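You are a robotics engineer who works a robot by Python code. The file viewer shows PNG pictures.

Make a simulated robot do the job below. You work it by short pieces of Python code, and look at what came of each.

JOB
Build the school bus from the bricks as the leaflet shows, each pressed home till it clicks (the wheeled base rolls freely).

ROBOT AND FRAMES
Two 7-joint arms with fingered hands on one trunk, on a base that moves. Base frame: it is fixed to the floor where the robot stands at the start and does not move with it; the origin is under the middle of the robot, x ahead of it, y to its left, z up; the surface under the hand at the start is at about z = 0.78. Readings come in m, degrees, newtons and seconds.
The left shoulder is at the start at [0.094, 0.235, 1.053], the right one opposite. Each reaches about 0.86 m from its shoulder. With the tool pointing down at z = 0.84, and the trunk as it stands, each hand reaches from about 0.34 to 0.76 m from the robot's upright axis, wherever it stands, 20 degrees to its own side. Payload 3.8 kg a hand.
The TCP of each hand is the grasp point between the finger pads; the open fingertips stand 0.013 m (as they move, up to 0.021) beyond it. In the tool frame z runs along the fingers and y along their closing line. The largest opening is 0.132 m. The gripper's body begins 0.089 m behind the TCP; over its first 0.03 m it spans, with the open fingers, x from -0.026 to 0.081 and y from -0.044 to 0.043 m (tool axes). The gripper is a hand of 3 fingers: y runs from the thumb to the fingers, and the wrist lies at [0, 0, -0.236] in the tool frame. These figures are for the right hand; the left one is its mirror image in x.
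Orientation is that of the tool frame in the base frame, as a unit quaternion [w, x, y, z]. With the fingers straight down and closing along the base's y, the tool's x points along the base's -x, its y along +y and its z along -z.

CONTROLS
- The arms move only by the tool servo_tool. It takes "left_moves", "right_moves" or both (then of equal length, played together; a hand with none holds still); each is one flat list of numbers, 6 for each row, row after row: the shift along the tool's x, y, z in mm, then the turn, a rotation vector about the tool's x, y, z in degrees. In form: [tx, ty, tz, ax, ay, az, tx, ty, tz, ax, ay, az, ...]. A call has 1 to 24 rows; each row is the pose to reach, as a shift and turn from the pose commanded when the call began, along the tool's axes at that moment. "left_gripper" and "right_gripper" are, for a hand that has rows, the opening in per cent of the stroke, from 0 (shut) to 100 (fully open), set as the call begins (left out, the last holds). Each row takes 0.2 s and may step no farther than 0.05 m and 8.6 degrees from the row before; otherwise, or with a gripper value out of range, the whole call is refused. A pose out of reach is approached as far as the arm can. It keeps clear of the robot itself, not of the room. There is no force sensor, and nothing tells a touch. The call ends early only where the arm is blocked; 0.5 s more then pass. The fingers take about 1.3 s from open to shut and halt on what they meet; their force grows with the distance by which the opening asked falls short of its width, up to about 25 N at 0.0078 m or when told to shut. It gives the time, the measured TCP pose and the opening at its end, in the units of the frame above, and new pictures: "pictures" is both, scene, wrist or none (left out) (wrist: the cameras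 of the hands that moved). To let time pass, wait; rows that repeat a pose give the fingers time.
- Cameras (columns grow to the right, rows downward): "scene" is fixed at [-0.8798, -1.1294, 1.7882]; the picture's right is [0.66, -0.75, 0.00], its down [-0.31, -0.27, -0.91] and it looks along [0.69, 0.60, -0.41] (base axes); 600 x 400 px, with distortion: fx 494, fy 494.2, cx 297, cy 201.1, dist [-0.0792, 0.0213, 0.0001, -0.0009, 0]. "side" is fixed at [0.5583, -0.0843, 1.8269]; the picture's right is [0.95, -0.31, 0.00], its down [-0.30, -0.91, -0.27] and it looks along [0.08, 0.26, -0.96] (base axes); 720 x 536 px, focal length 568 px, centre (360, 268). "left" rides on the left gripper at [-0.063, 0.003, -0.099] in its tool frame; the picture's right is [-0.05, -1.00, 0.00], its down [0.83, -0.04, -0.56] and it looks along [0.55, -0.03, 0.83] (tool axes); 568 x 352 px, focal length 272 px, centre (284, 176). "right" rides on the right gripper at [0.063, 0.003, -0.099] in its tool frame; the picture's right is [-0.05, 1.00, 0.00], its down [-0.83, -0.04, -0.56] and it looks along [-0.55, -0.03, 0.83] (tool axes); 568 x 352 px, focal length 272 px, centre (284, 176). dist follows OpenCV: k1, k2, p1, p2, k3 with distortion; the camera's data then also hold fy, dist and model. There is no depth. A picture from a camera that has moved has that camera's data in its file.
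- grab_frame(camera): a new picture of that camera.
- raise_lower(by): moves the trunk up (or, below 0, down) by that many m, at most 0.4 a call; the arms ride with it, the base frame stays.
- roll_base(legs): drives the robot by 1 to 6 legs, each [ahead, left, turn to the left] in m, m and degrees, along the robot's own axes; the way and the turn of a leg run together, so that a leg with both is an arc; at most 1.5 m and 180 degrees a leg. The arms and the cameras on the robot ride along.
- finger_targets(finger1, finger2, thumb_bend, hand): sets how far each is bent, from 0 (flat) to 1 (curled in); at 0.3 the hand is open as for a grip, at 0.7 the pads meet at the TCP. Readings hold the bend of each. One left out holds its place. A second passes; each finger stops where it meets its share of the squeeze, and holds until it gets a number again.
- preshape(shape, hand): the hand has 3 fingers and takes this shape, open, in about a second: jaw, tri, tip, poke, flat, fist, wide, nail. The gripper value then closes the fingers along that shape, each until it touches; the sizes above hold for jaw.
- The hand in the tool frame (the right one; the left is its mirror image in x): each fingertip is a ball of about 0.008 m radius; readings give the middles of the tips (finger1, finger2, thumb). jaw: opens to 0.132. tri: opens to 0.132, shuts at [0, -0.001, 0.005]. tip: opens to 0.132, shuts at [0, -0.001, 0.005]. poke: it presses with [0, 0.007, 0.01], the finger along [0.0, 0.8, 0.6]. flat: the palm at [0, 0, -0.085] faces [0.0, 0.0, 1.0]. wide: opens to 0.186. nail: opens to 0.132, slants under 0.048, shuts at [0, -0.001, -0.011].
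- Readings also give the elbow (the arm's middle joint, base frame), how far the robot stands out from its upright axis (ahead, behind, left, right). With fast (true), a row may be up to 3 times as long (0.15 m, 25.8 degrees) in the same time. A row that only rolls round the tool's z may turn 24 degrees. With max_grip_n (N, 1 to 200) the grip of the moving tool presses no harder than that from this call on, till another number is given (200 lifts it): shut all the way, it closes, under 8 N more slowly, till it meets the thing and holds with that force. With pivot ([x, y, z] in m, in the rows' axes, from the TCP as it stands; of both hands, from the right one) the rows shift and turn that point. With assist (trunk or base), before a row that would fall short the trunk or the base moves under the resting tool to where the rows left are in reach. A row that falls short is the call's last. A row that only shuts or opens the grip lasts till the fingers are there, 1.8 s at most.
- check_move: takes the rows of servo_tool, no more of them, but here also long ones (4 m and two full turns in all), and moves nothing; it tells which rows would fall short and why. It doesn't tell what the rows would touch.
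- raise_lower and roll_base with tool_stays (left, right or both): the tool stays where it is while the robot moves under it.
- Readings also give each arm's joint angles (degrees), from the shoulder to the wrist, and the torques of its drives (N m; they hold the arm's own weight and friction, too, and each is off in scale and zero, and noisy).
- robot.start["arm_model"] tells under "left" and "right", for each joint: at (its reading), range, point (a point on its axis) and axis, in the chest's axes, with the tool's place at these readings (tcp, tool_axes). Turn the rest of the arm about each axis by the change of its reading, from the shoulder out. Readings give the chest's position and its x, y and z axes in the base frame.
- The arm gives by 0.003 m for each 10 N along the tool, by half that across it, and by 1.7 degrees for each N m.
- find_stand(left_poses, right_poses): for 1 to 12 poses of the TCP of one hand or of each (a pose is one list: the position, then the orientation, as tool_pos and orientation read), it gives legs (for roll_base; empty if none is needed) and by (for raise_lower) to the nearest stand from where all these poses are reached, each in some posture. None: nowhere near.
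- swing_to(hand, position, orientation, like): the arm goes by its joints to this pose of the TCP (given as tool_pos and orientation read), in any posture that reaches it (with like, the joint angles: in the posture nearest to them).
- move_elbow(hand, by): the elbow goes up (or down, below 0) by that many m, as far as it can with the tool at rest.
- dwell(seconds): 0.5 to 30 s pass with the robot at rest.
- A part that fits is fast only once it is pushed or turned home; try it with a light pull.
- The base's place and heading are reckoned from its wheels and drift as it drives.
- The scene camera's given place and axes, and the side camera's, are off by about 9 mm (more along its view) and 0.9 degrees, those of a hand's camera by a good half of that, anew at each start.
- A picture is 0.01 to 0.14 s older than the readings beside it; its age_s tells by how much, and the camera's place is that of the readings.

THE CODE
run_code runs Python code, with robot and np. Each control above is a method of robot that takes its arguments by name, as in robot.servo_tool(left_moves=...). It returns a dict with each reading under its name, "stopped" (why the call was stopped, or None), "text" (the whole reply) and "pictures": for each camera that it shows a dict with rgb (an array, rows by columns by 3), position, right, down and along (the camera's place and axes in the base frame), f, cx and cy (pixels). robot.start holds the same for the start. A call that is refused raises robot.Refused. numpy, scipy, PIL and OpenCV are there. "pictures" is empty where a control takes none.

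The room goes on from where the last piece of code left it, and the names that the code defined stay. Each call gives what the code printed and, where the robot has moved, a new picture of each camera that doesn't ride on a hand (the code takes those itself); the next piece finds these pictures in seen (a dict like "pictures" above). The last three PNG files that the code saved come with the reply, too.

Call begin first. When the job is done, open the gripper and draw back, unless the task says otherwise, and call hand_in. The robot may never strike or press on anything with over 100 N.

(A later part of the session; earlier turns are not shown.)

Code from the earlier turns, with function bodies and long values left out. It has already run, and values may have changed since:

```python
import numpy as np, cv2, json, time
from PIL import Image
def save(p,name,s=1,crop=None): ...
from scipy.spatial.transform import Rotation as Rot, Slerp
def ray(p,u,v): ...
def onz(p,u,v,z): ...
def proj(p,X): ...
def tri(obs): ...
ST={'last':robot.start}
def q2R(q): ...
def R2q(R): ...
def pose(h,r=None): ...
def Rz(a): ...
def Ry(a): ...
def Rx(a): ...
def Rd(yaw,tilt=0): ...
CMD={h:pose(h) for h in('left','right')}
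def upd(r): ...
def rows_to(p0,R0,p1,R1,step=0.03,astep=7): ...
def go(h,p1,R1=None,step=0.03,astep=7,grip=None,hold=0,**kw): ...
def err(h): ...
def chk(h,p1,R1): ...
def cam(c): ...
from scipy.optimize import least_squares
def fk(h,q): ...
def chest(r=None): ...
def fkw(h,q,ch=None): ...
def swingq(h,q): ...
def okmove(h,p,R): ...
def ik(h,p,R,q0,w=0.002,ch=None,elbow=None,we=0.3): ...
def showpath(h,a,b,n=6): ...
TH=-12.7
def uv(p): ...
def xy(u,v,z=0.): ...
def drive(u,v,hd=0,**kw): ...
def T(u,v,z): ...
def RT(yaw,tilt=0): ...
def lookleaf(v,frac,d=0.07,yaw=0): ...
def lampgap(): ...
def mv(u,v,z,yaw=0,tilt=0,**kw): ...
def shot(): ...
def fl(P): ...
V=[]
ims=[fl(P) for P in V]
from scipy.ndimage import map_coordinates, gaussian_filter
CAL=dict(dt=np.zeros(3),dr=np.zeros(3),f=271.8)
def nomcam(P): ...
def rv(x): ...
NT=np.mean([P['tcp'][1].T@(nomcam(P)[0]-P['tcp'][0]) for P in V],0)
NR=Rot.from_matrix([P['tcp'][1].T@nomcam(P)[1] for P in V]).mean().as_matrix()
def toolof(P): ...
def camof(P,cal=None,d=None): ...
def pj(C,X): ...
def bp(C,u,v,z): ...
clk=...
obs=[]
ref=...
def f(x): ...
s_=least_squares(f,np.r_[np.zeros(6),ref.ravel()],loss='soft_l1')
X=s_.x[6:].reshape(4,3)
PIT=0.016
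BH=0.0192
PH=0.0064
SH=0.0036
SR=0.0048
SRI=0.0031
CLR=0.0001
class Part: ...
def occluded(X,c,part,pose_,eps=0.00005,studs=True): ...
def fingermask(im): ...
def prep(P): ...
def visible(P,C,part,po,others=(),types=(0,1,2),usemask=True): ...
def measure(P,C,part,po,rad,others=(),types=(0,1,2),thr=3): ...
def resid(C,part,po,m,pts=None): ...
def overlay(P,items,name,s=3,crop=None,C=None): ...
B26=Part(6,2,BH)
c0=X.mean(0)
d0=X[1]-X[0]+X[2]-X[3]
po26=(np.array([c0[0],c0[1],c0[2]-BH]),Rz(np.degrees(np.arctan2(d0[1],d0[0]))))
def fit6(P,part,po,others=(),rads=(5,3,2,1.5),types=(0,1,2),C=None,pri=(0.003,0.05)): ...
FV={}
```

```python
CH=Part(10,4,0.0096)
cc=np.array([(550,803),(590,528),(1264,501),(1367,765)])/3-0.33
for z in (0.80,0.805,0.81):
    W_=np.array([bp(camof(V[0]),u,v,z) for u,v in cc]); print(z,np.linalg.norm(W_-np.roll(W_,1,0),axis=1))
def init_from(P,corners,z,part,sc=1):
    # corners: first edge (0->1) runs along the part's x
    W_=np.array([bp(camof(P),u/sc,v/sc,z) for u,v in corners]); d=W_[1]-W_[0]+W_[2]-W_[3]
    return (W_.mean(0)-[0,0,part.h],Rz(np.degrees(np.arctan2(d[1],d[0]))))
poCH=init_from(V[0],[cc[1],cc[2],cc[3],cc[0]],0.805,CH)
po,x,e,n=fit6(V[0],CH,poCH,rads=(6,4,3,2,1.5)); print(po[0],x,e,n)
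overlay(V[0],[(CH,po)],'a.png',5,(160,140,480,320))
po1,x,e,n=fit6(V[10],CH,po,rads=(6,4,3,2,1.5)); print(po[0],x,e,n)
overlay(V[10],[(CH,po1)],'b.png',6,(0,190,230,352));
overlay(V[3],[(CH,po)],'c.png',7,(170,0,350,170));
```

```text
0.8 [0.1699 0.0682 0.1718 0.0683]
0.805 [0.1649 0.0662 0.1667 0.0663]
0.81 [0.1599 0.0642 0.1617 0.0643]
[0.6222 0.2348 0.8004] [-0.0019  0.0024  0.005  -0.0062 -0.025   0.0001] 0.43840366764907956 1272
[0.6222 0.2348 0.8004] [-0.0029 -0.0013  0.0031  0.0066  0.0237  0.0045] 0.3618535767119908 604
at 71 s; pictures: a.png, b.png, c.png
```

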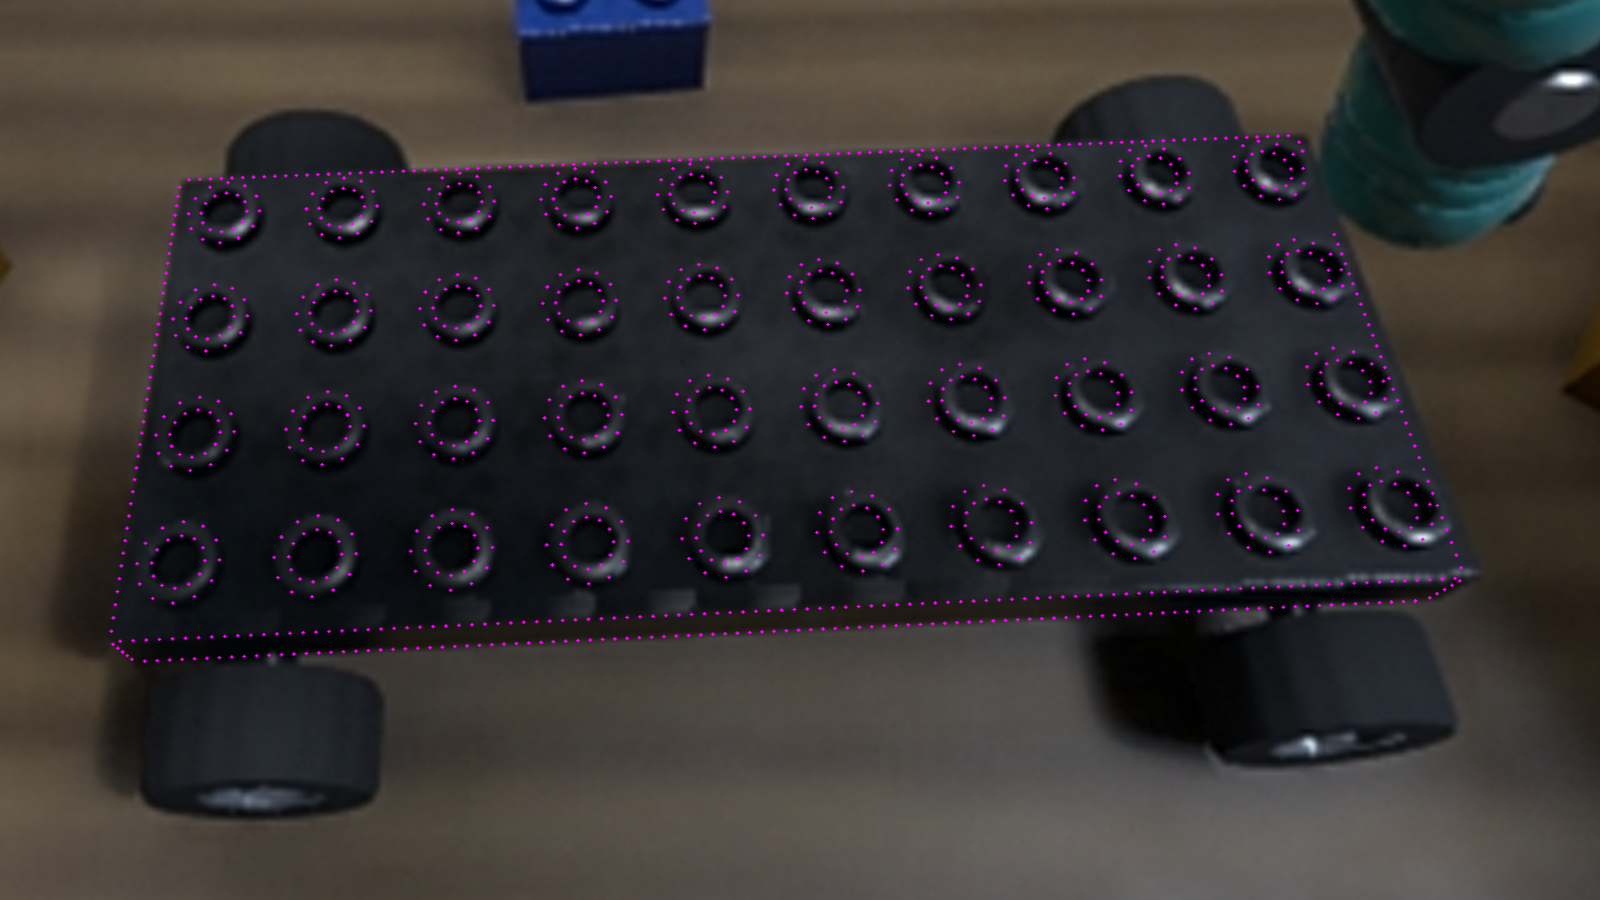

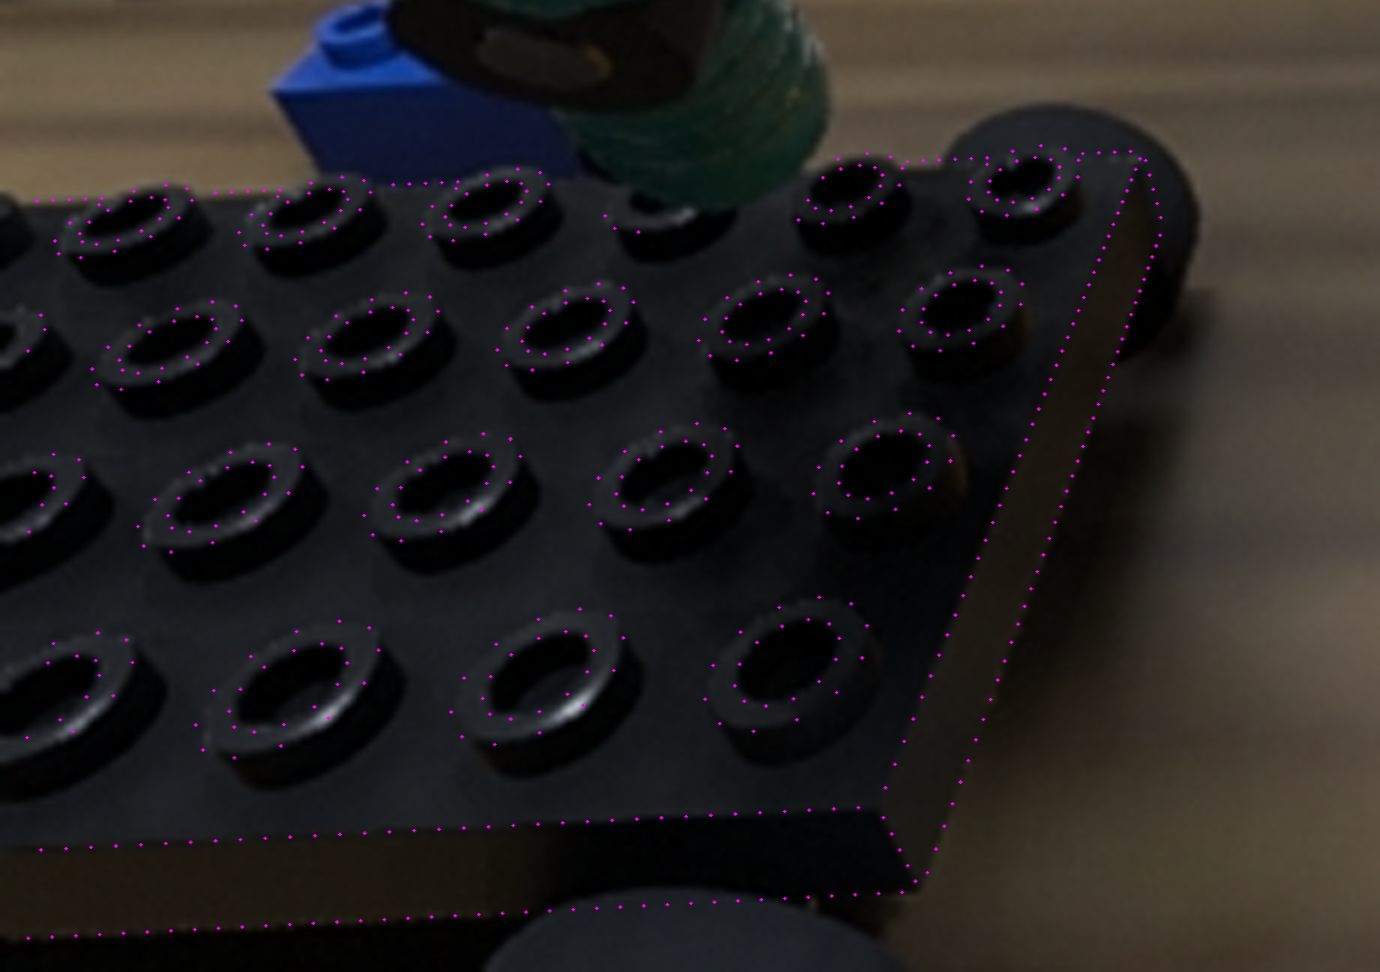

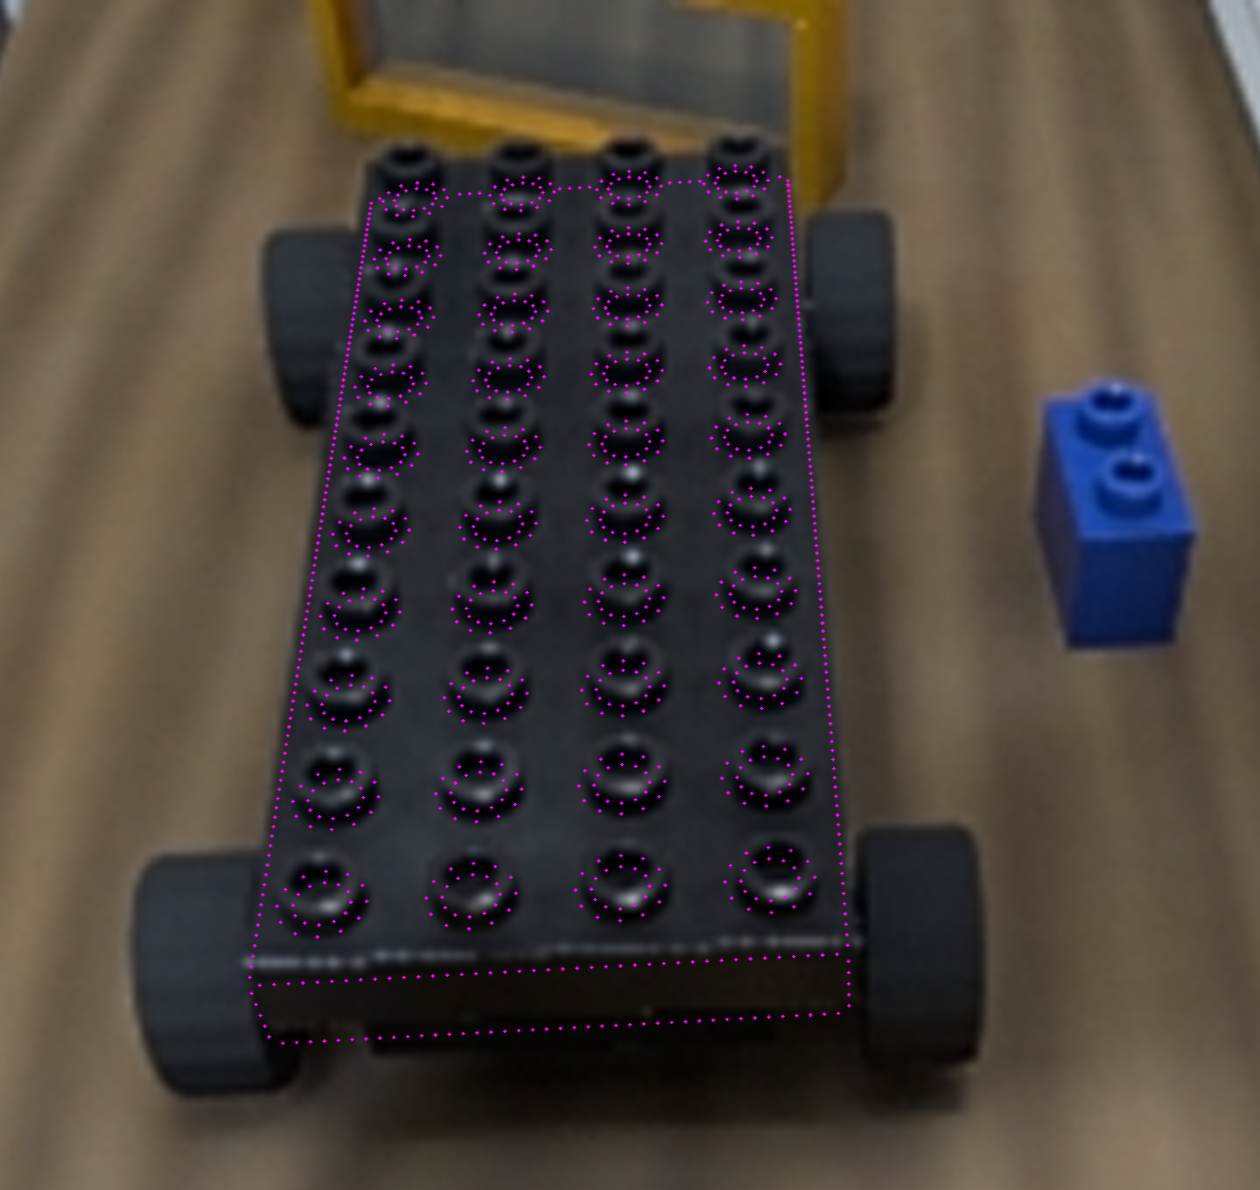

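```python
def tri2(obs):
    A=np.zeros((3,3));b=np.zeros(3)
    for P,u,v in obs:
        C=camof(P); d=C[1]@np.array([(u-283.5)/C[2],(v-175.5)/C[2],1]);d/=np.linalg.norm(d);M=np.eye(3)-np.outer(d,d);A+=M;b+=M@C[0]
    return np.linalg.solve(A,b)
c3=np.array([(368,160),(788,147),(852,940),(247,963)])/7+[170-.43,-.43]
W_=np.array([tri2([(V[0],*cc[k]),(V[3],*c3[k])]) for k in range(4)]);print(W_)
d=W_[2]-W_[1]+W_[3]-W_[0]
def prep(P):
    if 'im' not in P:
        P['im']=fl(P); a=255*((P['im'].astype(float)+6)/261)**0.7; P['sm']=gaussian_filter(a,(0.5,0.5,0)); P['mask']=fingermask(P['im'])
    return P
for P in V: P.pop('im',None)
x0=np.r_[CAL['dt'],CAL['dr'],0.0, po26[0]+[0,0.0005,0.0015],np.arctan2(po26[1][1,0],po26[1][0,0]), W_.mean(0)-[0,0,CH.h],np.arctan2(d[1],d[0]), np.zeros(6),np.zeros(6*len(V))]
def shaped(part,sh,hh):
    # sh: dSH,dSR,dSRI,dCLR ; hh: change of height (top stays)
    p=part.pts.copy(); t=part.typ
    p[t>0,2]+=sh[0]
    nr=np.stack([part.tan[:,1],-part.tan[:,0],0*t],1)
    p[t==1]+=nr[t==1]*sh[1]; p[t==2]+=nr[t==2]*sh[2]
    a=part.nx*PIT/2-CLR;b=part.ny*PIT/2-CLR
    p[t==0,0]*=1-sh[3]/a; p[t==0,1]*=1-sh[3]/b
    p[t==0,2]-=hh*(1-p[t==0,2]/part.h); return p
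def unpack(x):
    cal=dict(dt=x[:3],dr=x[3:6],f=271.8+x[6]*100)
    return cal,[(x[7:10],Rz(np.degrees(x[10]))),(x[11:14],Rz(np.degrees(x[14])))],x[15:21],x[21:].reshape(-1,6)
import copy
x=x0.copy()
for it,rad in enumerate((6,4,3,2,1.5,1.5)):
    cal,pos,sh,dv=unpack(x); M=[]
    for i,P in enumerate(V):
        for k,part in enumerate((B26,CH)):
            pp=copy.copy(part); pp.pts=shaped(part,sh,sh[4+k])
            C=camof(P,cal,dv[i]); prep(P); idx=visible(P,C,part,pos[k],types=(0,) if rad>3 else (0,1,2))
            if len(idx)<40: continue
            vis_=visible; visible=lambda *a,**kw: idx
            m=measure(P,C,pp,pos[k],rad); visible=vis_
            M.append((i,k,m))
    def f(x):
        cal,pos,sh,dv=unpack(x); pts=[shaped(B26,sh,sh[4]),shaped(CH,sh,sh[5])]; Cs=[camof(P,cal,dv[i]) for i,P in enumerate(V)]
        return np.concatenate([resid(Cs[i],None,pos[k],m,pts[k])*m['w']*0.5 for i,k,m in M]+[(dv[:,:3]/0.0007).ravel(),(dv[:,3:]/0.003).ravel(),sh/0.001,[x[6]/0.003]])
    def loss(z):
        n=len(dv)*6+7; r=np.empty((3,len(z))); t=1+z/0.04
        r[0]=0.08*(t**.5-1); r[1]=t**-.5; r[2]=-0.5/0.04*t**-1.5
        r[0,-n:]=z[-n:]; r[1,-n:]=1; r[2,-n:]=0; return r
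    s_=least_squares(f,x,loss=loss,x_scale=1e-3,max_nfev=15); x=s_.x
cal,pos,sh,dv=unpack(x)
print(cal['dt']*1000,np.degrees(cal['dr']),cal['f'],'shape',sh*1000); print(pos)
for i,P in enumerate(V): print(i,(dv[i,:3]*1000).round(2),np.degrees(dv[i,3:]).round(2),'reading-camdata',((P['tcp'][0]-toolof(P)[0])*1000).round(2))
```

```text
[[0.6081 0.3176 0.8154]
 [0.6698 0.3047 0.8145]
 [0.6346 0.1496 0.8126]
 [0.5729 0.1645 0.8121]]
[ 5.3373  0.012  -3.6197] [-0.6683 -0.4296 -0.2653] 271.77115800604554 shape [-0.8897 -1.0617  0.5962  0.1406 -0.5077  0.3419]
[(array([0.6148, 0.0658, 0.7796]), array([[ 0.5929,  0.8052,  0.    ],
       [-0.8052,  0.5929, -0.    ],
       [-0.    ,  0.    ,  1.    ]])), (array([0.622 , 0.2344, 0.8019]), array([[-0.2187,  0.9758,  0.    ],
       [-0.9758, -0.2187, -0.    ],
       [-0.    ,  0.    ,  1.    ]]))]
0 [-0.14  0.31  1.07] [ 0.17 -0.01  0.03] reading-camdata [0.05 0.32 1.07]
1 [-0.22 -0.81  0.48] [-0.11 -0.01  0.07] reading-camdata [-0.72 -0.7   1.02]
2 [ 0.29 -0.64  0.2 ] [ 0.    0.05 -0.07] reading-camdata [ 0.51 -1.05  1.33]
3 [-0.2   0.24 -0.33] [-0.03  0.07 -0.07] reading-camdata [-0.45 -0.17 -0.62]
4 [ 0.01 -0.38 -0.5 ] [-0.06  0.08 -0.01] reading-camdata [-0.13 -1.44 -1.79]
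5 [ 0.16 -0.35  0.66] [-0.04  0.02  0.  ] reading-camdata [ 0.   -0.87  0.02]
6 [-0.54 -0.25  0.81] [-0.03 -0.02  0.05] reading-camdata [-0.85 -0.83  1.53]
7 [ 0.06  0.38 -0.73] [ 0.04  0.01 -0.  ] reading-camdata [ 1.05 -0.79 -1.34]
8 [-0.78 -0.46 -0.51] [-0.01  0.06 -0.03] reading-camdata [-0.08 -1.27 -1.25]
9 [ 0.05  0.21 -0.84] [ 0.   -0.01 -0.03] reading-camdata [0.3  0.19 0.59]
10 [ 0.93  1.31 -0.25] [-0.17 -0.09  0.06] reading-camdata [ 0.97  0.48 -0.07]
11 [ 0.4   0.45 -0.05] [-0.08  0.04 -0.03] reading-camdata [-0.07 -0.84 -0.22]
at 71 s; pictures: none, as the robot has not moved
```

```python
def measure(P,C,part,po,rad,others=(),types=(0,1,2),thr=3,idx=None):
    prep(P)
    if idx is None: idx=visible(P,C,part,po,others,types)
    X=part.pts[idx]@po[1].T+po[0]; q=pj(C,X); t=pj(C,X+1e-4*part.tan[idx]@po[1].T)-q
    t/=np.linalg.norm(t,axis=1)[:,None]+1e-12; n=np.stack([-t[:,1],t[:,0]],1)
    ty=part.typ[idx]; tl=part.tan[idx]; outw=pj(C,X+1e-4*np.stack([tl[:,1],-tl[:,0],0*ty],1)@po[1].T)-q
    n=np.where(((ty>0)&(np.sum(n*outw,1)<0))[:,None],-n,n)
    ss=np.arange(-rad-0.75,rad+0.76,0.25); prof=0
    for o in(-1,0,1):
        G=q[:,None]+n[:,None]*ss[None,:,None]+t[:,None]*o*np.where(ty==0,1.0,0.5)[:,None,None]
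        prof=prof+np.stack([map_coordinates(P['sm'][...,c],[G[...,1],G[...,0]],order=1,mode='nearest') for c in range(3)],-1)/3
    dg=prof[:,4:]-prof[:,:-4]; g=np.linalg.norm(dg,axis=2); s2=ss[2:-2]; sg=dg.sum(2)
    g=np.where(((ty==1)[:,None]&(sg>0))|((ty==2)[:,None]&(sg<0)),0,g)
    pk=(g[:,1:-1]>=g[:,:-2])&(g[:,1:-1]>g[:,2:]); sc=np.where(pk,g[:,1:-1]*np.exp(-0.5*(s2[1:-1]/rad*1.2)**2),0)
    k=np.argmax(sc,1)+1; ar=np.arange(len(k)); good=sc[ar,k-1]>thr
    a,b,c=g[ar,k-1],g[ar,k],g[ar,k+1]; off=s2[k]+0.25*np.clip(0.5*(a-c)/(a-2*b+c-1e-9),-1,1)
    w=np.clip(b/20,0.2,1)*np.where(ty==0,1,0.5)
    return dict(idx=idx[good],q=(q+n*off[:,None])[good],n=n[good],w=w[good])
def toolof(P):
    p,R=nomcam(P); Rt=R@NR.T; p=p-Rt@NT
    if 'tcp' in P: p=(p+P['tcp'][0])/2
    return p,Rt
x[15:18]=[-0.0004,0,0]; 
for i,P in enumerate(V):
    p,R=nomcam(P); x[21+6*i:24+6*i]-=(P['tcp'][0]-(p-R@NR.T@NT))/2
for it,rad in enumerate((3,2,1.5,1.5)):
    cal,pos,sh,dv=unpack(x); M=[]
    for i,P in enumerate(V):
        for k,part in enumerate((B26,CH)):
            pp=copy.copy(part); pp.pts=shaped(part,sh,sh[4+k])
            C=camof(P,cal,dv[i]); idx=visible(P,C,part,pos[k])
            if len(idx)<40: continue
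            M.append((i,k,measure(P,C,pp,pos[k],rad,idx=idx)))
    s_=least_squares(f,x,loss=loss,x_scale=1e-3,max_nfev=15); x=s_.x
cal,pos,sh,dv=unpack(x)
print(cal['dt']*1000,np.degrees(cal['dr']),cal['f'],'shape',sh*1000); print(pos)
for i,P in enumerate(V): print(i,(dv[i,:3]*1000).round(2),np.degrees(dv[i,3:]).round(2))
CAL.update(cal)
overlay(V[0],[(CH,pos[1])],'a.png',5,(160,140,480,320),C=camof(V[0],cal,dv[0]));
overlay(V[1],[(CH,pos[1]),(B26,pos[0])],'b.png',4,(0,120,400,352),C=camof(V[1],cal,dv[1]));
```

```text
[ 5.8644 -0.2486 -3.387 ] [-0.4845 -0.487  -0.2682] 271.80669232737614 shape [ 0.5972 -0.2187 -0.2609  0.1199 -0.5478  0.2267]
[(array([0.6149, 0.0655, 0.7797]), array([[ 0.593 ,  0.8052,  0.    ],
       [-0.8052,  0.593 , -0.    ],
       [-0.    ,  0.    ,  1.    ]])), (array([0.622 , 0.2341, 0.8018]), array([[-0.218 ,  0.9759,  0.    ],
       [-0.9759, -0.218 , -0.    ],
       [-0.    ,  0.    ,  1.    ]]))]
0 [-0.22  0.21  0.38] [0.02 0.02 0.04]
1 [ 0.12 -0.67  0.1 ] [-0.06 -0.02  0.04]
2 [-0.03 -0.37 -0.33] [ 0.01  0.04 -0.04]
3 [-0.04 -0.04 -0.19] [-0.02  0.06 -0.08]
4 [ 0.11 -0.28  0.53] [0.02 0.04 0.02]
5 [ 0.03 -0.21  0.42] [-0.06  0.02 -0.01]
6 [-0.04 -0.13  0.1 ] [ 0.03 -0.04  0.07]
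7 [-0.32  0.34 -0.26] [ 0.02  0.02 -0.01]
8 [-0.55 -0.13 -0.07] [ 0.    0.07 -0.07]
9 [ 0.19 -0.05 -0.61] [ 0.02 -0.01 -0.02]
10 [0.39 0.83 0.22] [-0.1  -0.06  0.05]
11 [ 0.36  0.5  -0.31] [ 0.03  0.01 -0.02]
at 71 s; pictures: a.png, b.png
```

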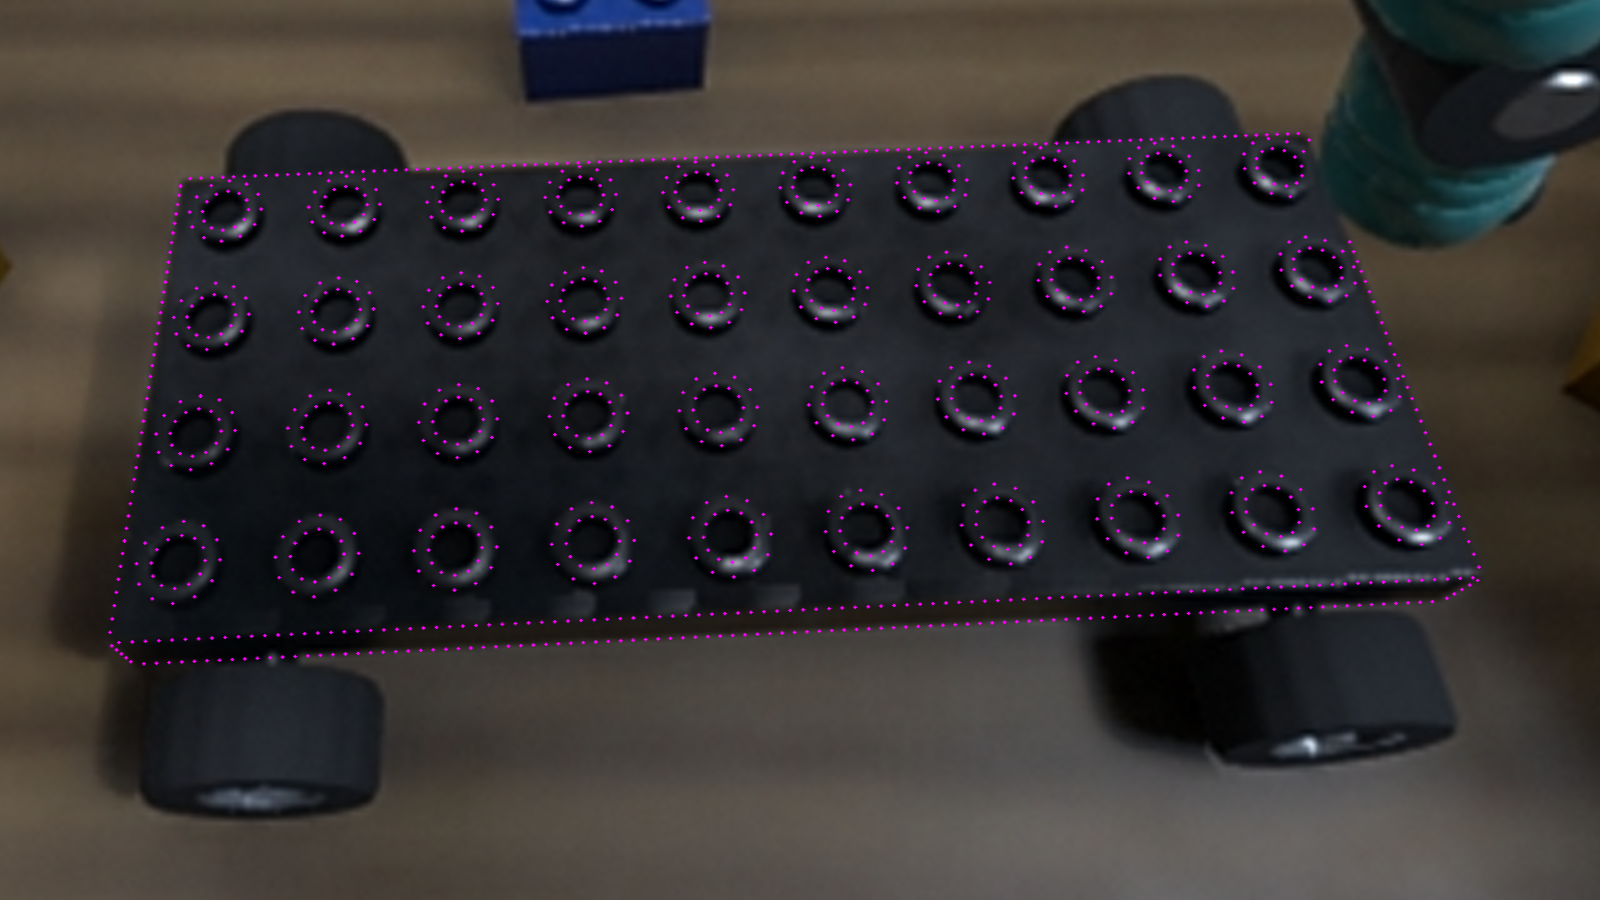

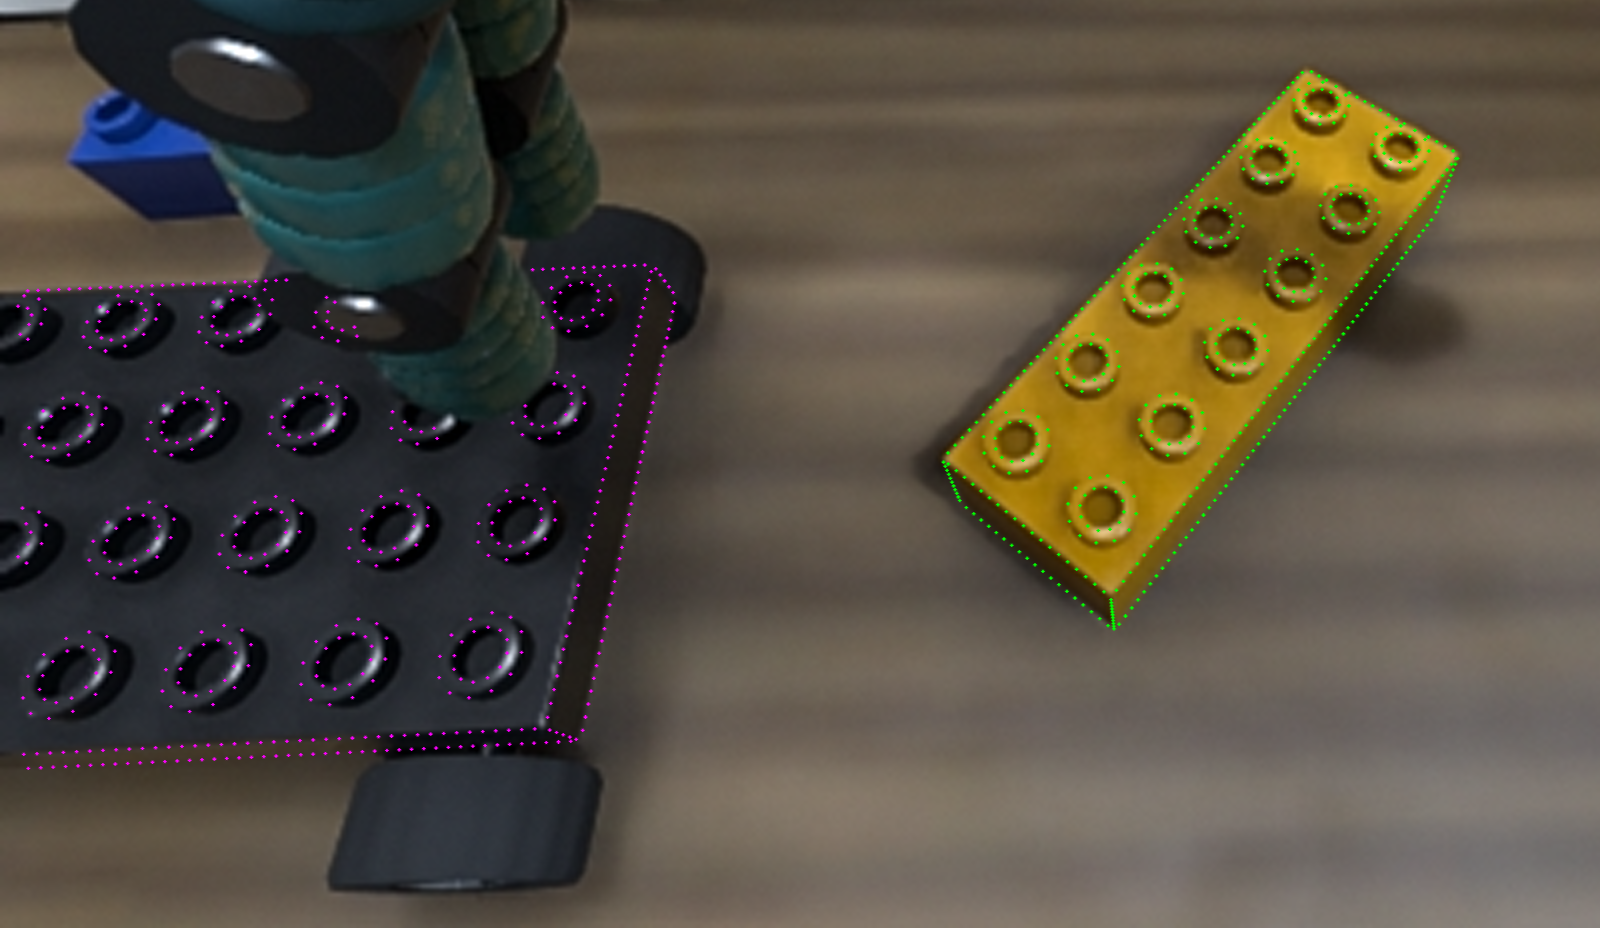

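```python
SH=0.0042;SR=0.0046;SRI=0.00285;CLR=0.0002
B26=Part(6,2,BH);CH=Part(10,4,0.0098);B24=Part(2,4,BH);SLO=Part(2,4,BH,'slope');B12=Part(1,2,BH);WIN=Part(6,1,2*BH);WSC=Part(1,4,2*BH);ROOF=Part(8,4,PH);RED=Part(1,1,PH,'round')
ZT=0.7796
po26=(np.r_[pos[0][0][:2],ZT+0.0001],pos[0][1]); poCH=(np.r_[pos[1][0][:2],0.8114-CH.h],pos[1][1])
C=camof(V[0],cal,dv[0])
for u,v in((272,658),(1298,610)): print('axle',(bp(C,u/5+159.6,v/5+139.6,0.796)-poCH[0])@poCH[1])
def grip(g,n=1,**kw):
    return upd(robot.servo_tool(right_moves=[0.]*6*n,right_gripper=float(g),**kw))
mv(0.55,0.28,0.92,0,0)
FT={};ims=[]
for sh_ in('jaw','tip','nail'):
    upd(robot.preshape(shape=sh_,hand='right'))
    for g in((100,85,72,60,48,36,24,12,0) if sh_=='jaw' else (48,36,24,12,0)):
        r=grip(g,2); FT[sh_,g]=(r['right_width'],np.array(r['right_fingertips'])); print(sh_,g,r['right_width'],r['right_fingertips'],r['right_bend'])
        if g in(72,24,12): ims.append(fl(cam('right')))
        if g==0 and sh_!='nail': ims.append(fl(cam('right')))
save(np.vstack([np.hstack(ims[i:i+3]) for i in range(0,9,3)]),'a.png')
upd(robot.preshape(shape='jaw',hand='right'));
```

```text
axle [-0.0647 -0.0305 -0.0056]
axle [ 0.0649 -0.0307 -0.0056]
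jaw 100 0.1319 [[0.0117, 0.0743, 0.0052], [-0.012, 0.074, 0.0057], [-0.0007, -0.075, 0.0038]] [0.3, 0.3, 0.3]
jaw 85 0.1092 [[0.0123, 0.0635, 0.0057], [-0.0121, 0.0624, 0.0061], [-0.0002, -0.0655, 0.0046]] [0.36, 0.36, 0.37]
jaw 72 0.0947 [[0.0116, 0.0554, 0.006], [-0.0117, 0.0546, 0.0059], [0.0001, -0.0567, 0.0039]] [0.41, 0.41, 0.43]
jaw 60 0.0778 [[0.0125, 0.0466, 0.006], [-0.012, 0.0472, 0.0058], [0.0007, -0.0484, 0.0044]] [0.46, 0.46, 0.47]
jaw 48 0.0624 [[0.012, 0.039, 0.0045], [-0.0125, 0.0391, 0.005], [0.0002, -0.0415, 0.0043]] [0.51, 0.51, 0.51]
jaw 36 0.0479 [[0.0123, 0.0304, 0.0051], [-0.0122, 0.0313, 0.0056], [-0.0001, -0.0322, 0.0045]] [0.56, 0.56, 0.55]
jaw 24 0.0297 [[0.0122, 0.0216, 0.0048], [-0.0118, 0.0221, 0.005], [0.0, -0.0212, 0.0035]] [0.61, 0.61, 0.61]
jaw 12 0.015 [[0.0116, 0.0159, 0.0051], [-0.0124, 0.0162, 0.0047], [-0.0004, -0.0162, 0.0038]] [0.65, 0.65, 0.65]
jaw 0 0.0001 [[0.0122, 0.0007, 0.0039], [-0.0128, 0.0016, 0.005], [0.0001, -0.0025, 0.0027]] [0.73, 0.73, 0.73]
tip 48 0.0625 [[0.0122, 0.0392, 0.0044], [-0.0121, 0.0392, 0.0047], [0.0002, -0.0409, 0.0035]] [0.51, 0.51, 0.51]
tip 36 0.0478 [[0.0127, 0.032, 0.0047], [-0.012, 0.0311, 0.0049], [0.0, -0.0325, 0.0042]] [0.56, 0.56, 0.55]
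tip 24 0.0303 [[0.0114, 0.0232, 0.0039], [-0.0118, 0.0243, 0.0046], [-0.0001, -0.0239, 0.0034]] [0.61, 0.61, 0.61]
tip 12 0.015 [[0.0123, 0.0162, 0.0065], [-0.0123, 0.0157, 0.0057], [0.0004, -0.0171, 0.0044]] [0.65, 0.65, 0.65]
tip 0 0.0 [[0.0117, 0.0012, 0.0038], [-0.0121, 0.0008, 0.0043], [0.0001, -0.0011, 0.0016]] [0.73, 0.73, 0.72]
nail 48 0.0644 [[0.0117, 0.0346, -0.0012], [-0.0121, 0.0355, -0.0006], [-0.0004, -0.0359, 0.0003]] [0.55, 0.55, 0.47]
nail 36 0.0487 [[0.0118, 0.031, -0.0108], [-0.0118, 0.0309, -0.011], [-0.0002, -0.032, -0.0108]] [0.6, 0.6, 0.42]
nail 24 0.0287 [[0.012, 0.022, -0.0118], [-0.0118, 0.0219, -0.0105], [-0.0005, -0.0237, -0.0128]] [0.66, 0.66, 0.49]
nail 12 0.0143 [[0.012, 0.0144, -0.0101], [-0.0109, 0.0142, -0.0107], [-0.0001, -0.0157, -0.0126]] [0.72, 0.72, 0.56]
nail 0 0.0 [[0.0119, 0.0007, -0.0123], [-0.0113, 0.0009, -0.0128], [-0.0005, -0.002, -0.0153]] [0.78, 0.78, 0.9]
at 104 s; pictures: scene, side, a.png
```

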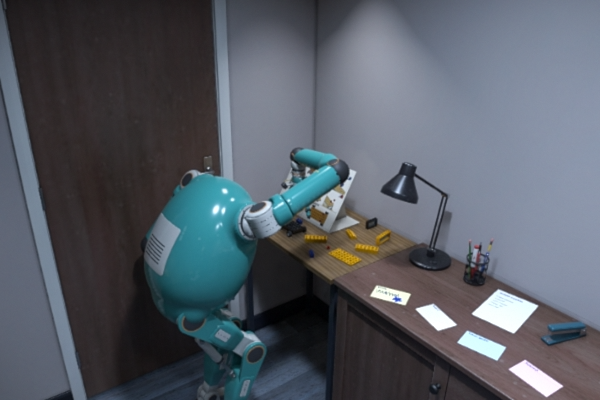

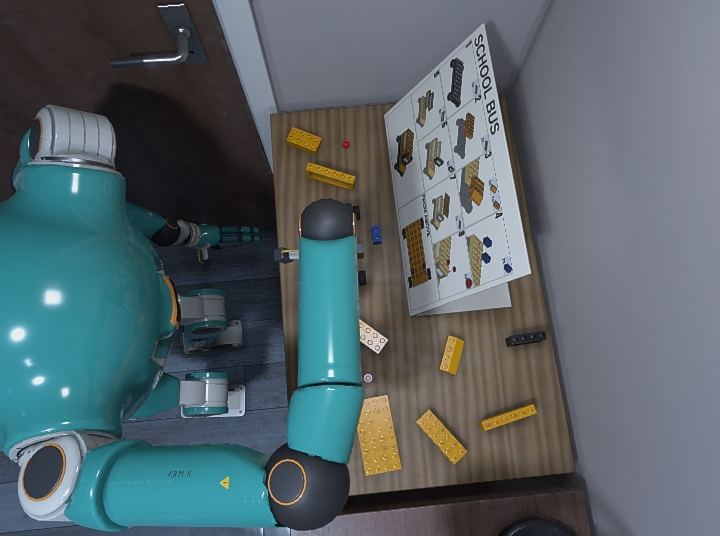

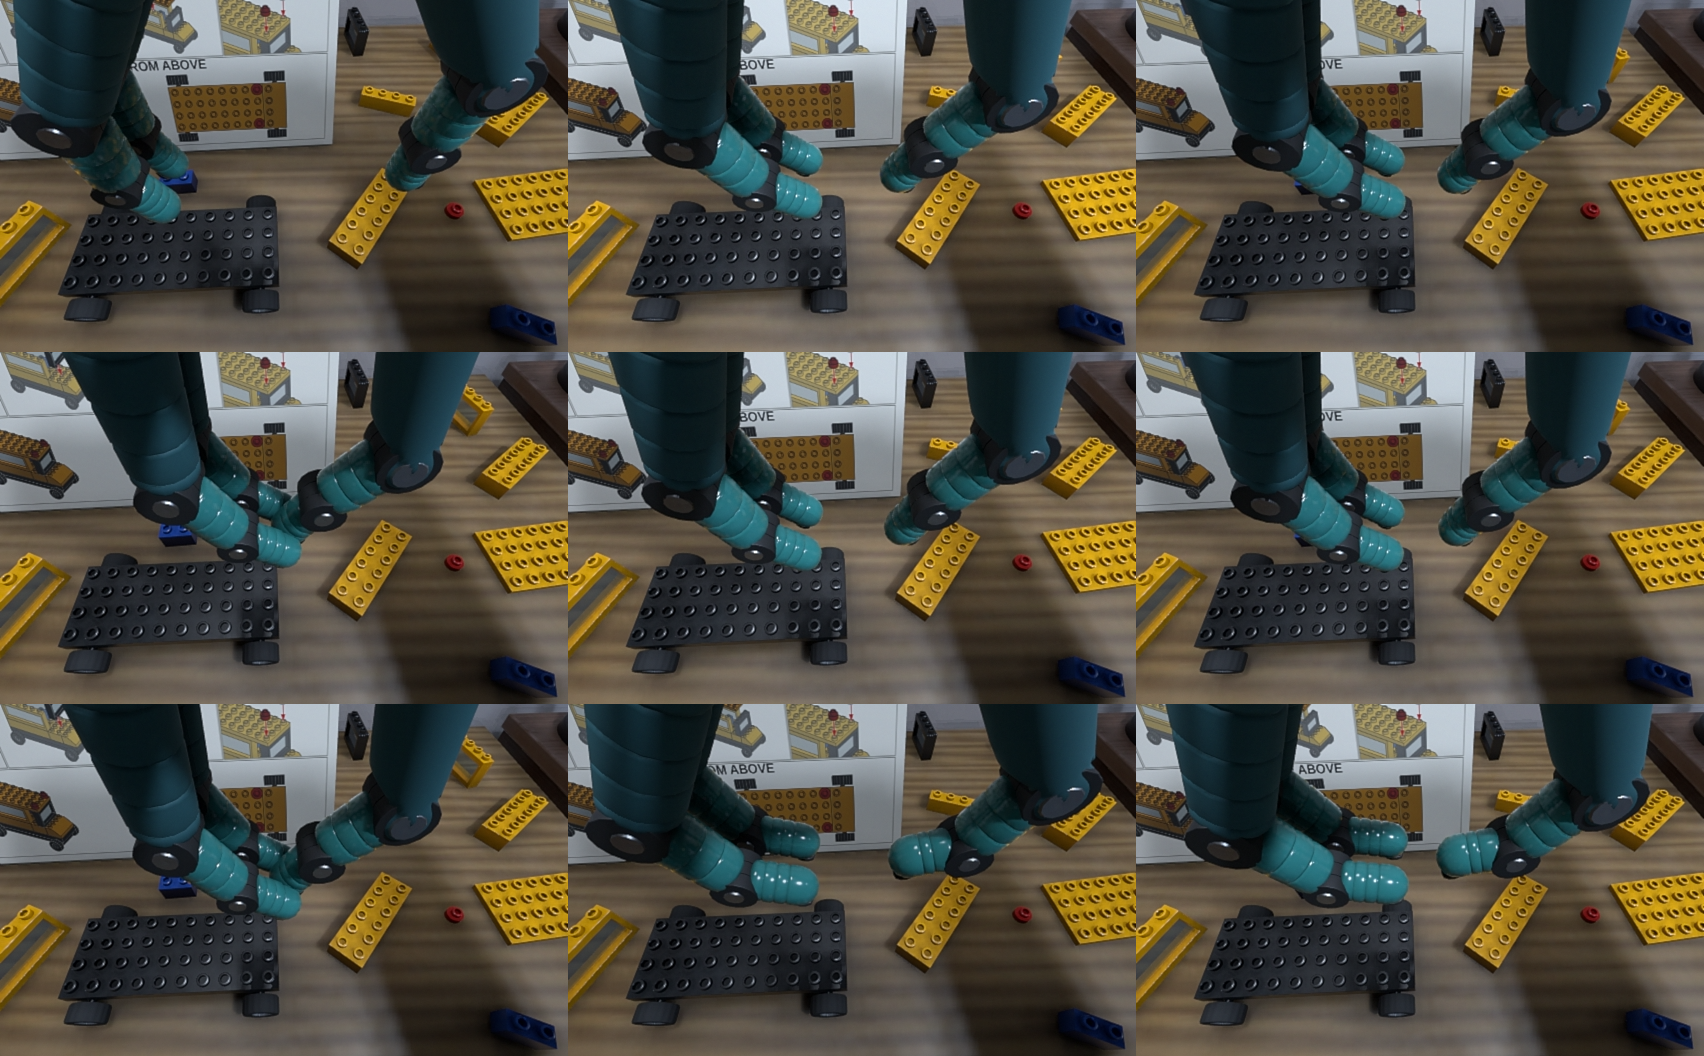

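```python
def yawof(R): return np.degrees(np.arctan2(R[1,0],R[0,0]))
def wrap(a): return (a+180)%360-180
def sync(P,k=0.5):
    p,R=toolof(P); p0,R0=CMD['right']
    CMD['right']=(p0+k*(p-p0), rv(k*Rot.from_matrix(R@R0.T).as_rotvec())@R0)
def mvw(p,R,**kw):
    if not okmove('right',p,R): raise RuntimeError('unreachable')
    kw.setdefault('step',0.04); return go('right',p,R,**kw)
def fitp(P,part,po,others=(),rads=(5,3,2,1.5),C=None,free=(0,1,5),pri=(0.004,0.06),zpri=0.0005,tpri=0.003):
    # pose fit; axes not in 'free' have a tight prior
    C=C or camof(P); x=np.zeros(6)
    sg=np.array([pri[0] if i in free else zpri for i in range(3)]+[pri[1] if i in free else tpri for i in range(3,6)])
    cen=po[0]+po[1]@[0,0,part.h*0.7]
    mk=lambda x:(cen+x[:3]+rv(x[3:])@(po[0]-cen),rv(x[3:])@po[1])
    for rad in rads:
        m=measure(P,C,part,mk(x),rad,others,(0,1,2) if rad<3.5 else (0,))
        x=least_squares(lambda x:np.r_[resid(C,part,mk(x),m)*m['w'],0.6*x/sg],x,loss=mkloss(6),x_scale=[1e-3]*3+[1e-2]*3).x
    rr=resid(C,part,mk(x),m)
    return mk(x),(round(float(np.median(np.abs(rr))),2),len(rr))
def mkloss(n,c=0.3):
    def loss(z):
        r=np.empty((3,len(z))); t=1+z/c**2
        r[0]=c**2*np.log(t); r[1]=1/t; r[2]=-1/(c**2*t**2)
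        r[0,-n:]=z[-n:]; r[1,-n:]=1; r[2,-n:]=0; return r
    return loss
def show(po): return 'uvz %s yaw %.2f tilt %s'%((uv(po[0])*1000).round(1),wrap(yawof(po[1])-TH),np.degrees(uv(po[1][:,2])[:2]).round(2))
yaw=yawof(po26[1])+90
mvw(po26[0]+[0,0,0.06],Rd(yaw),grip=86,hold=2)
P=shot();sync(P); po,q=fitp(P,B26,po26); print(show(po26),show(po),q,lampgap())
r=mvw(po[0]*[1,1,0]+[0,0,ZT+0.019],Rd(yawof(po[1])+90),step=0.012,hold=2)
P=shot(); po,q=fitp(P,B26,po); print(show(po),q,err('right'))
tp,tR=toolof(P); print('brick in tool',(po[0]-tp)@tR*1000)
overlay(P,[(B26,po)],'a.png',3);
```

```text
uvz [585.4 199.  779.7] yaw -40.93 tilt [0. 0.] uvz [585.1 198.3 778.7] yaw -41.01 tilt [-0.23 -0.19] (0.24, 521) 0.046
uvz [585.7 199.6 779.2] yaw -40.96 tilt [-0.39 -0.38] (0.24, 503) (array([-0.1663,  0.3778, -1.2   ]), array([ 0.0714, -0.2178,  0.071 ]))
brick in tool [-0.5786  0.0602 18.4925]
at 108 s; pictures: scene, side, a.png
```

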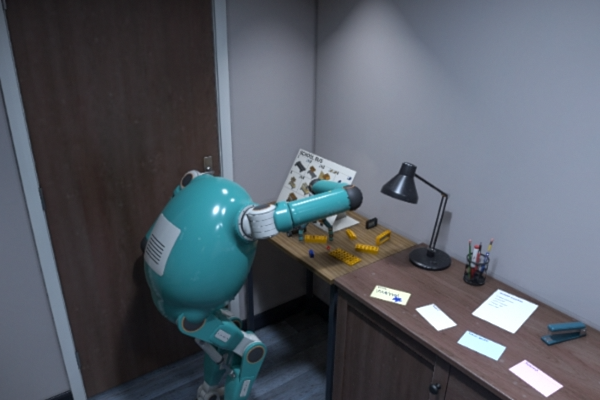

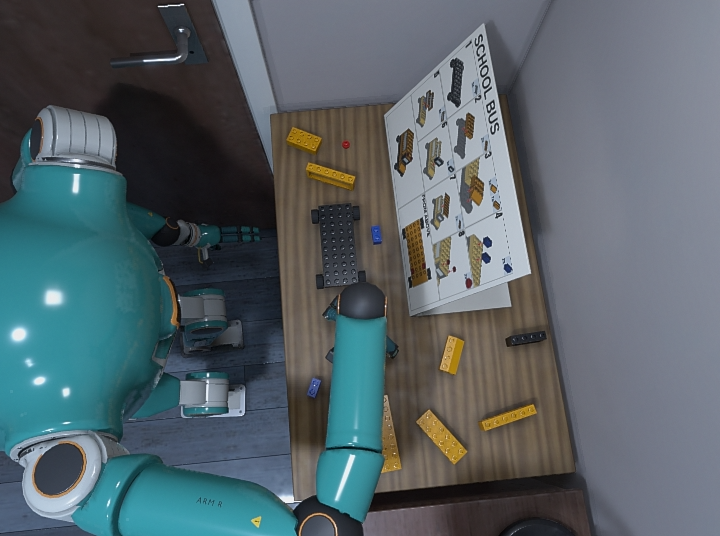

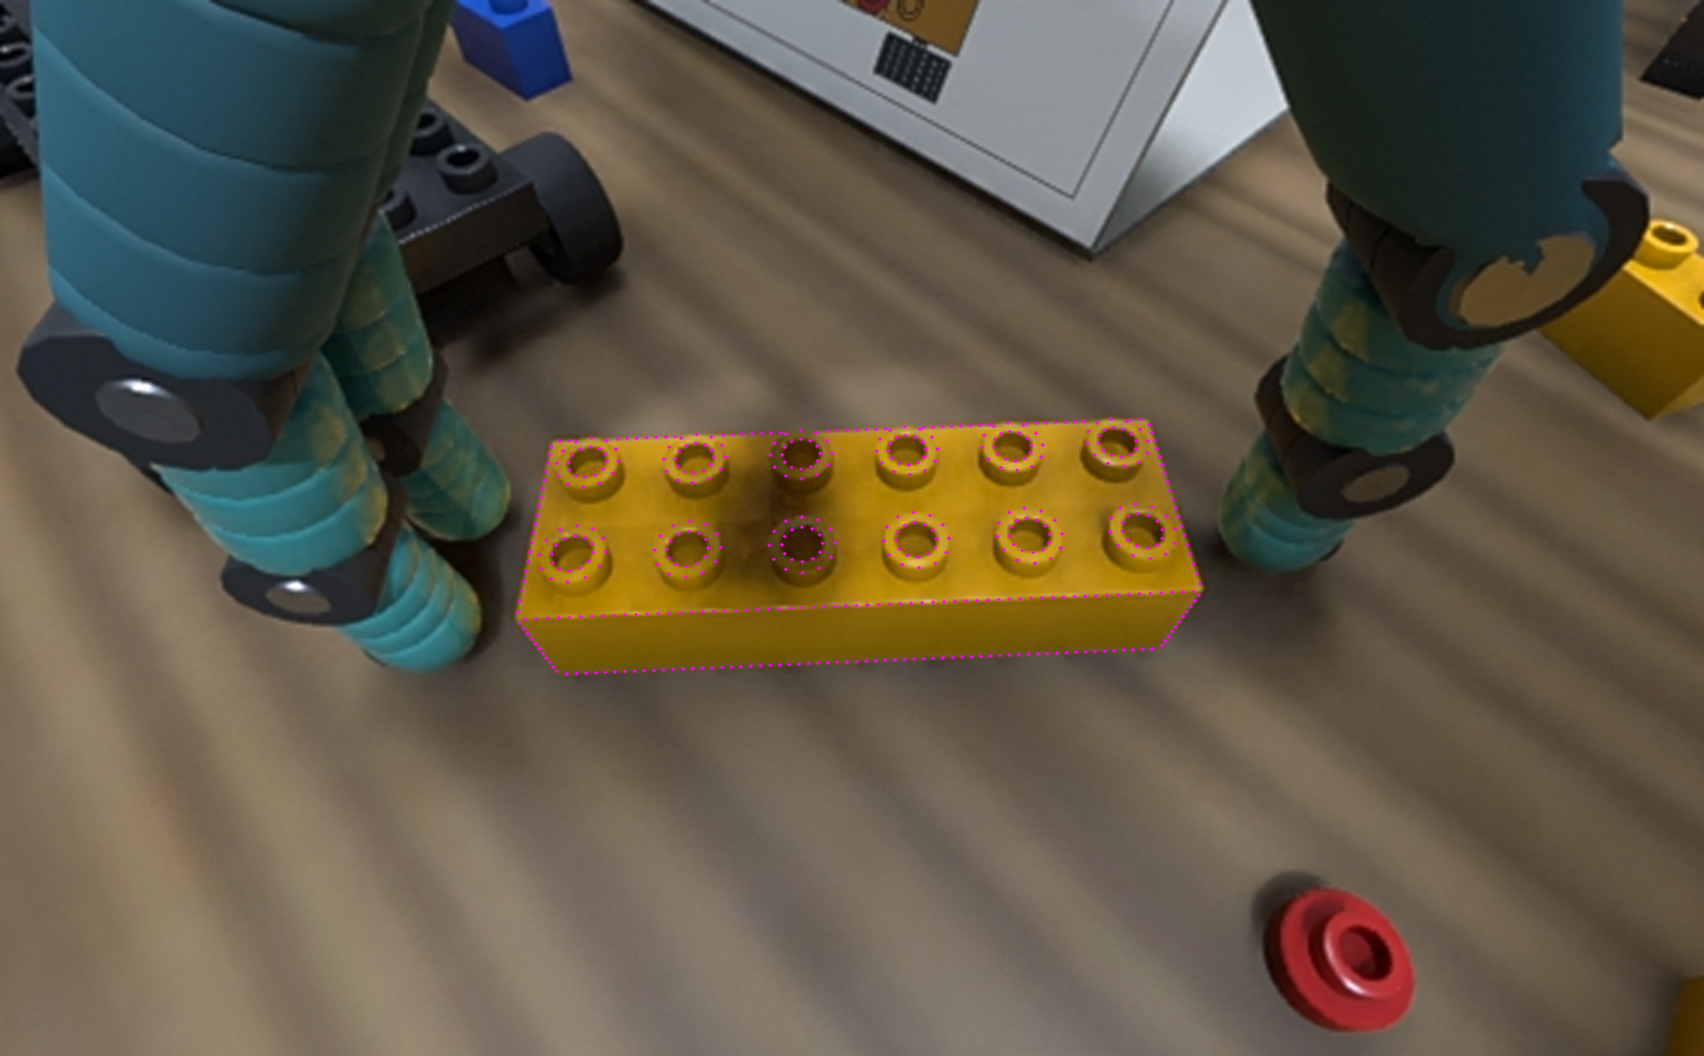

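```python
def rel(dz=0,dx=0,dy=0,step=0.02,**kw):
    p,R=CMD['right']; return go('right',p+[dx,dy,dz],R,step=step,**kw)
def intool(P,po):
    tp,tR=toolof(P); return (tR.T@(po[0]-tp),tR.T@po[1])
def fromtool(P,h):
    tp,tR=toolof(P); return (tp+tR@h[0],tR@h[1])
def showh(h): return 'in tool %s up %s xaxis %s'%((h[0]*1000).round(2),np.degrees(h[1][:2,2]).round(2),h[1][:,0].round(4))
ALL=(0,1,2,3,4,5)
H=intool(P,po); print(showh(H))
r=grip(0,1); print(r['right_width'],r['right_fingertips'])
P=shot(); po,q=fitp(P,B26,fromtool(P,H),free=ALL); H=intool(P,po); print(showh(H),q)
r=rel(0.05,step=0.012,hold=1); print(r['right_width'],r['right_fingertips'])
P=shot(); po,q=fitp(P,B26,fromtool(P,H),free=ALL); H=intool(P,po); print(showh(H),q)
overlay(P,[(B26,po)],'a.png',3);
```

```text
in tool [-0.58  0.06 18.49] up [0.26 0.05] xaxis [ 0.0003 -1.     -0.0008]
0.0884 [[0.0122, 0.0518, 0.0047], [-0.0121, 0.0522, 0.0048], [-0.0002, -0.0536, 0.0031]]
in tool [-0.94 -0.51 19.14] up [ 0.94 -0.16] xaxis [ 0.001  -1.      0.0028] (0.25, 467)
0.0194 [[0.0126, 0.0186, 0.0052], [-0.012, 0.0198, 0.0053], [-0.0004, -0.0173, 0.0036]]
in tool [-2.69 -1.55 20.61] up [ 3.   -0.38] xaxis [ 0.014  -0.9999  0.0074] (0.4, 54)
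at 112 s; pictures: scene, side, a.png
```

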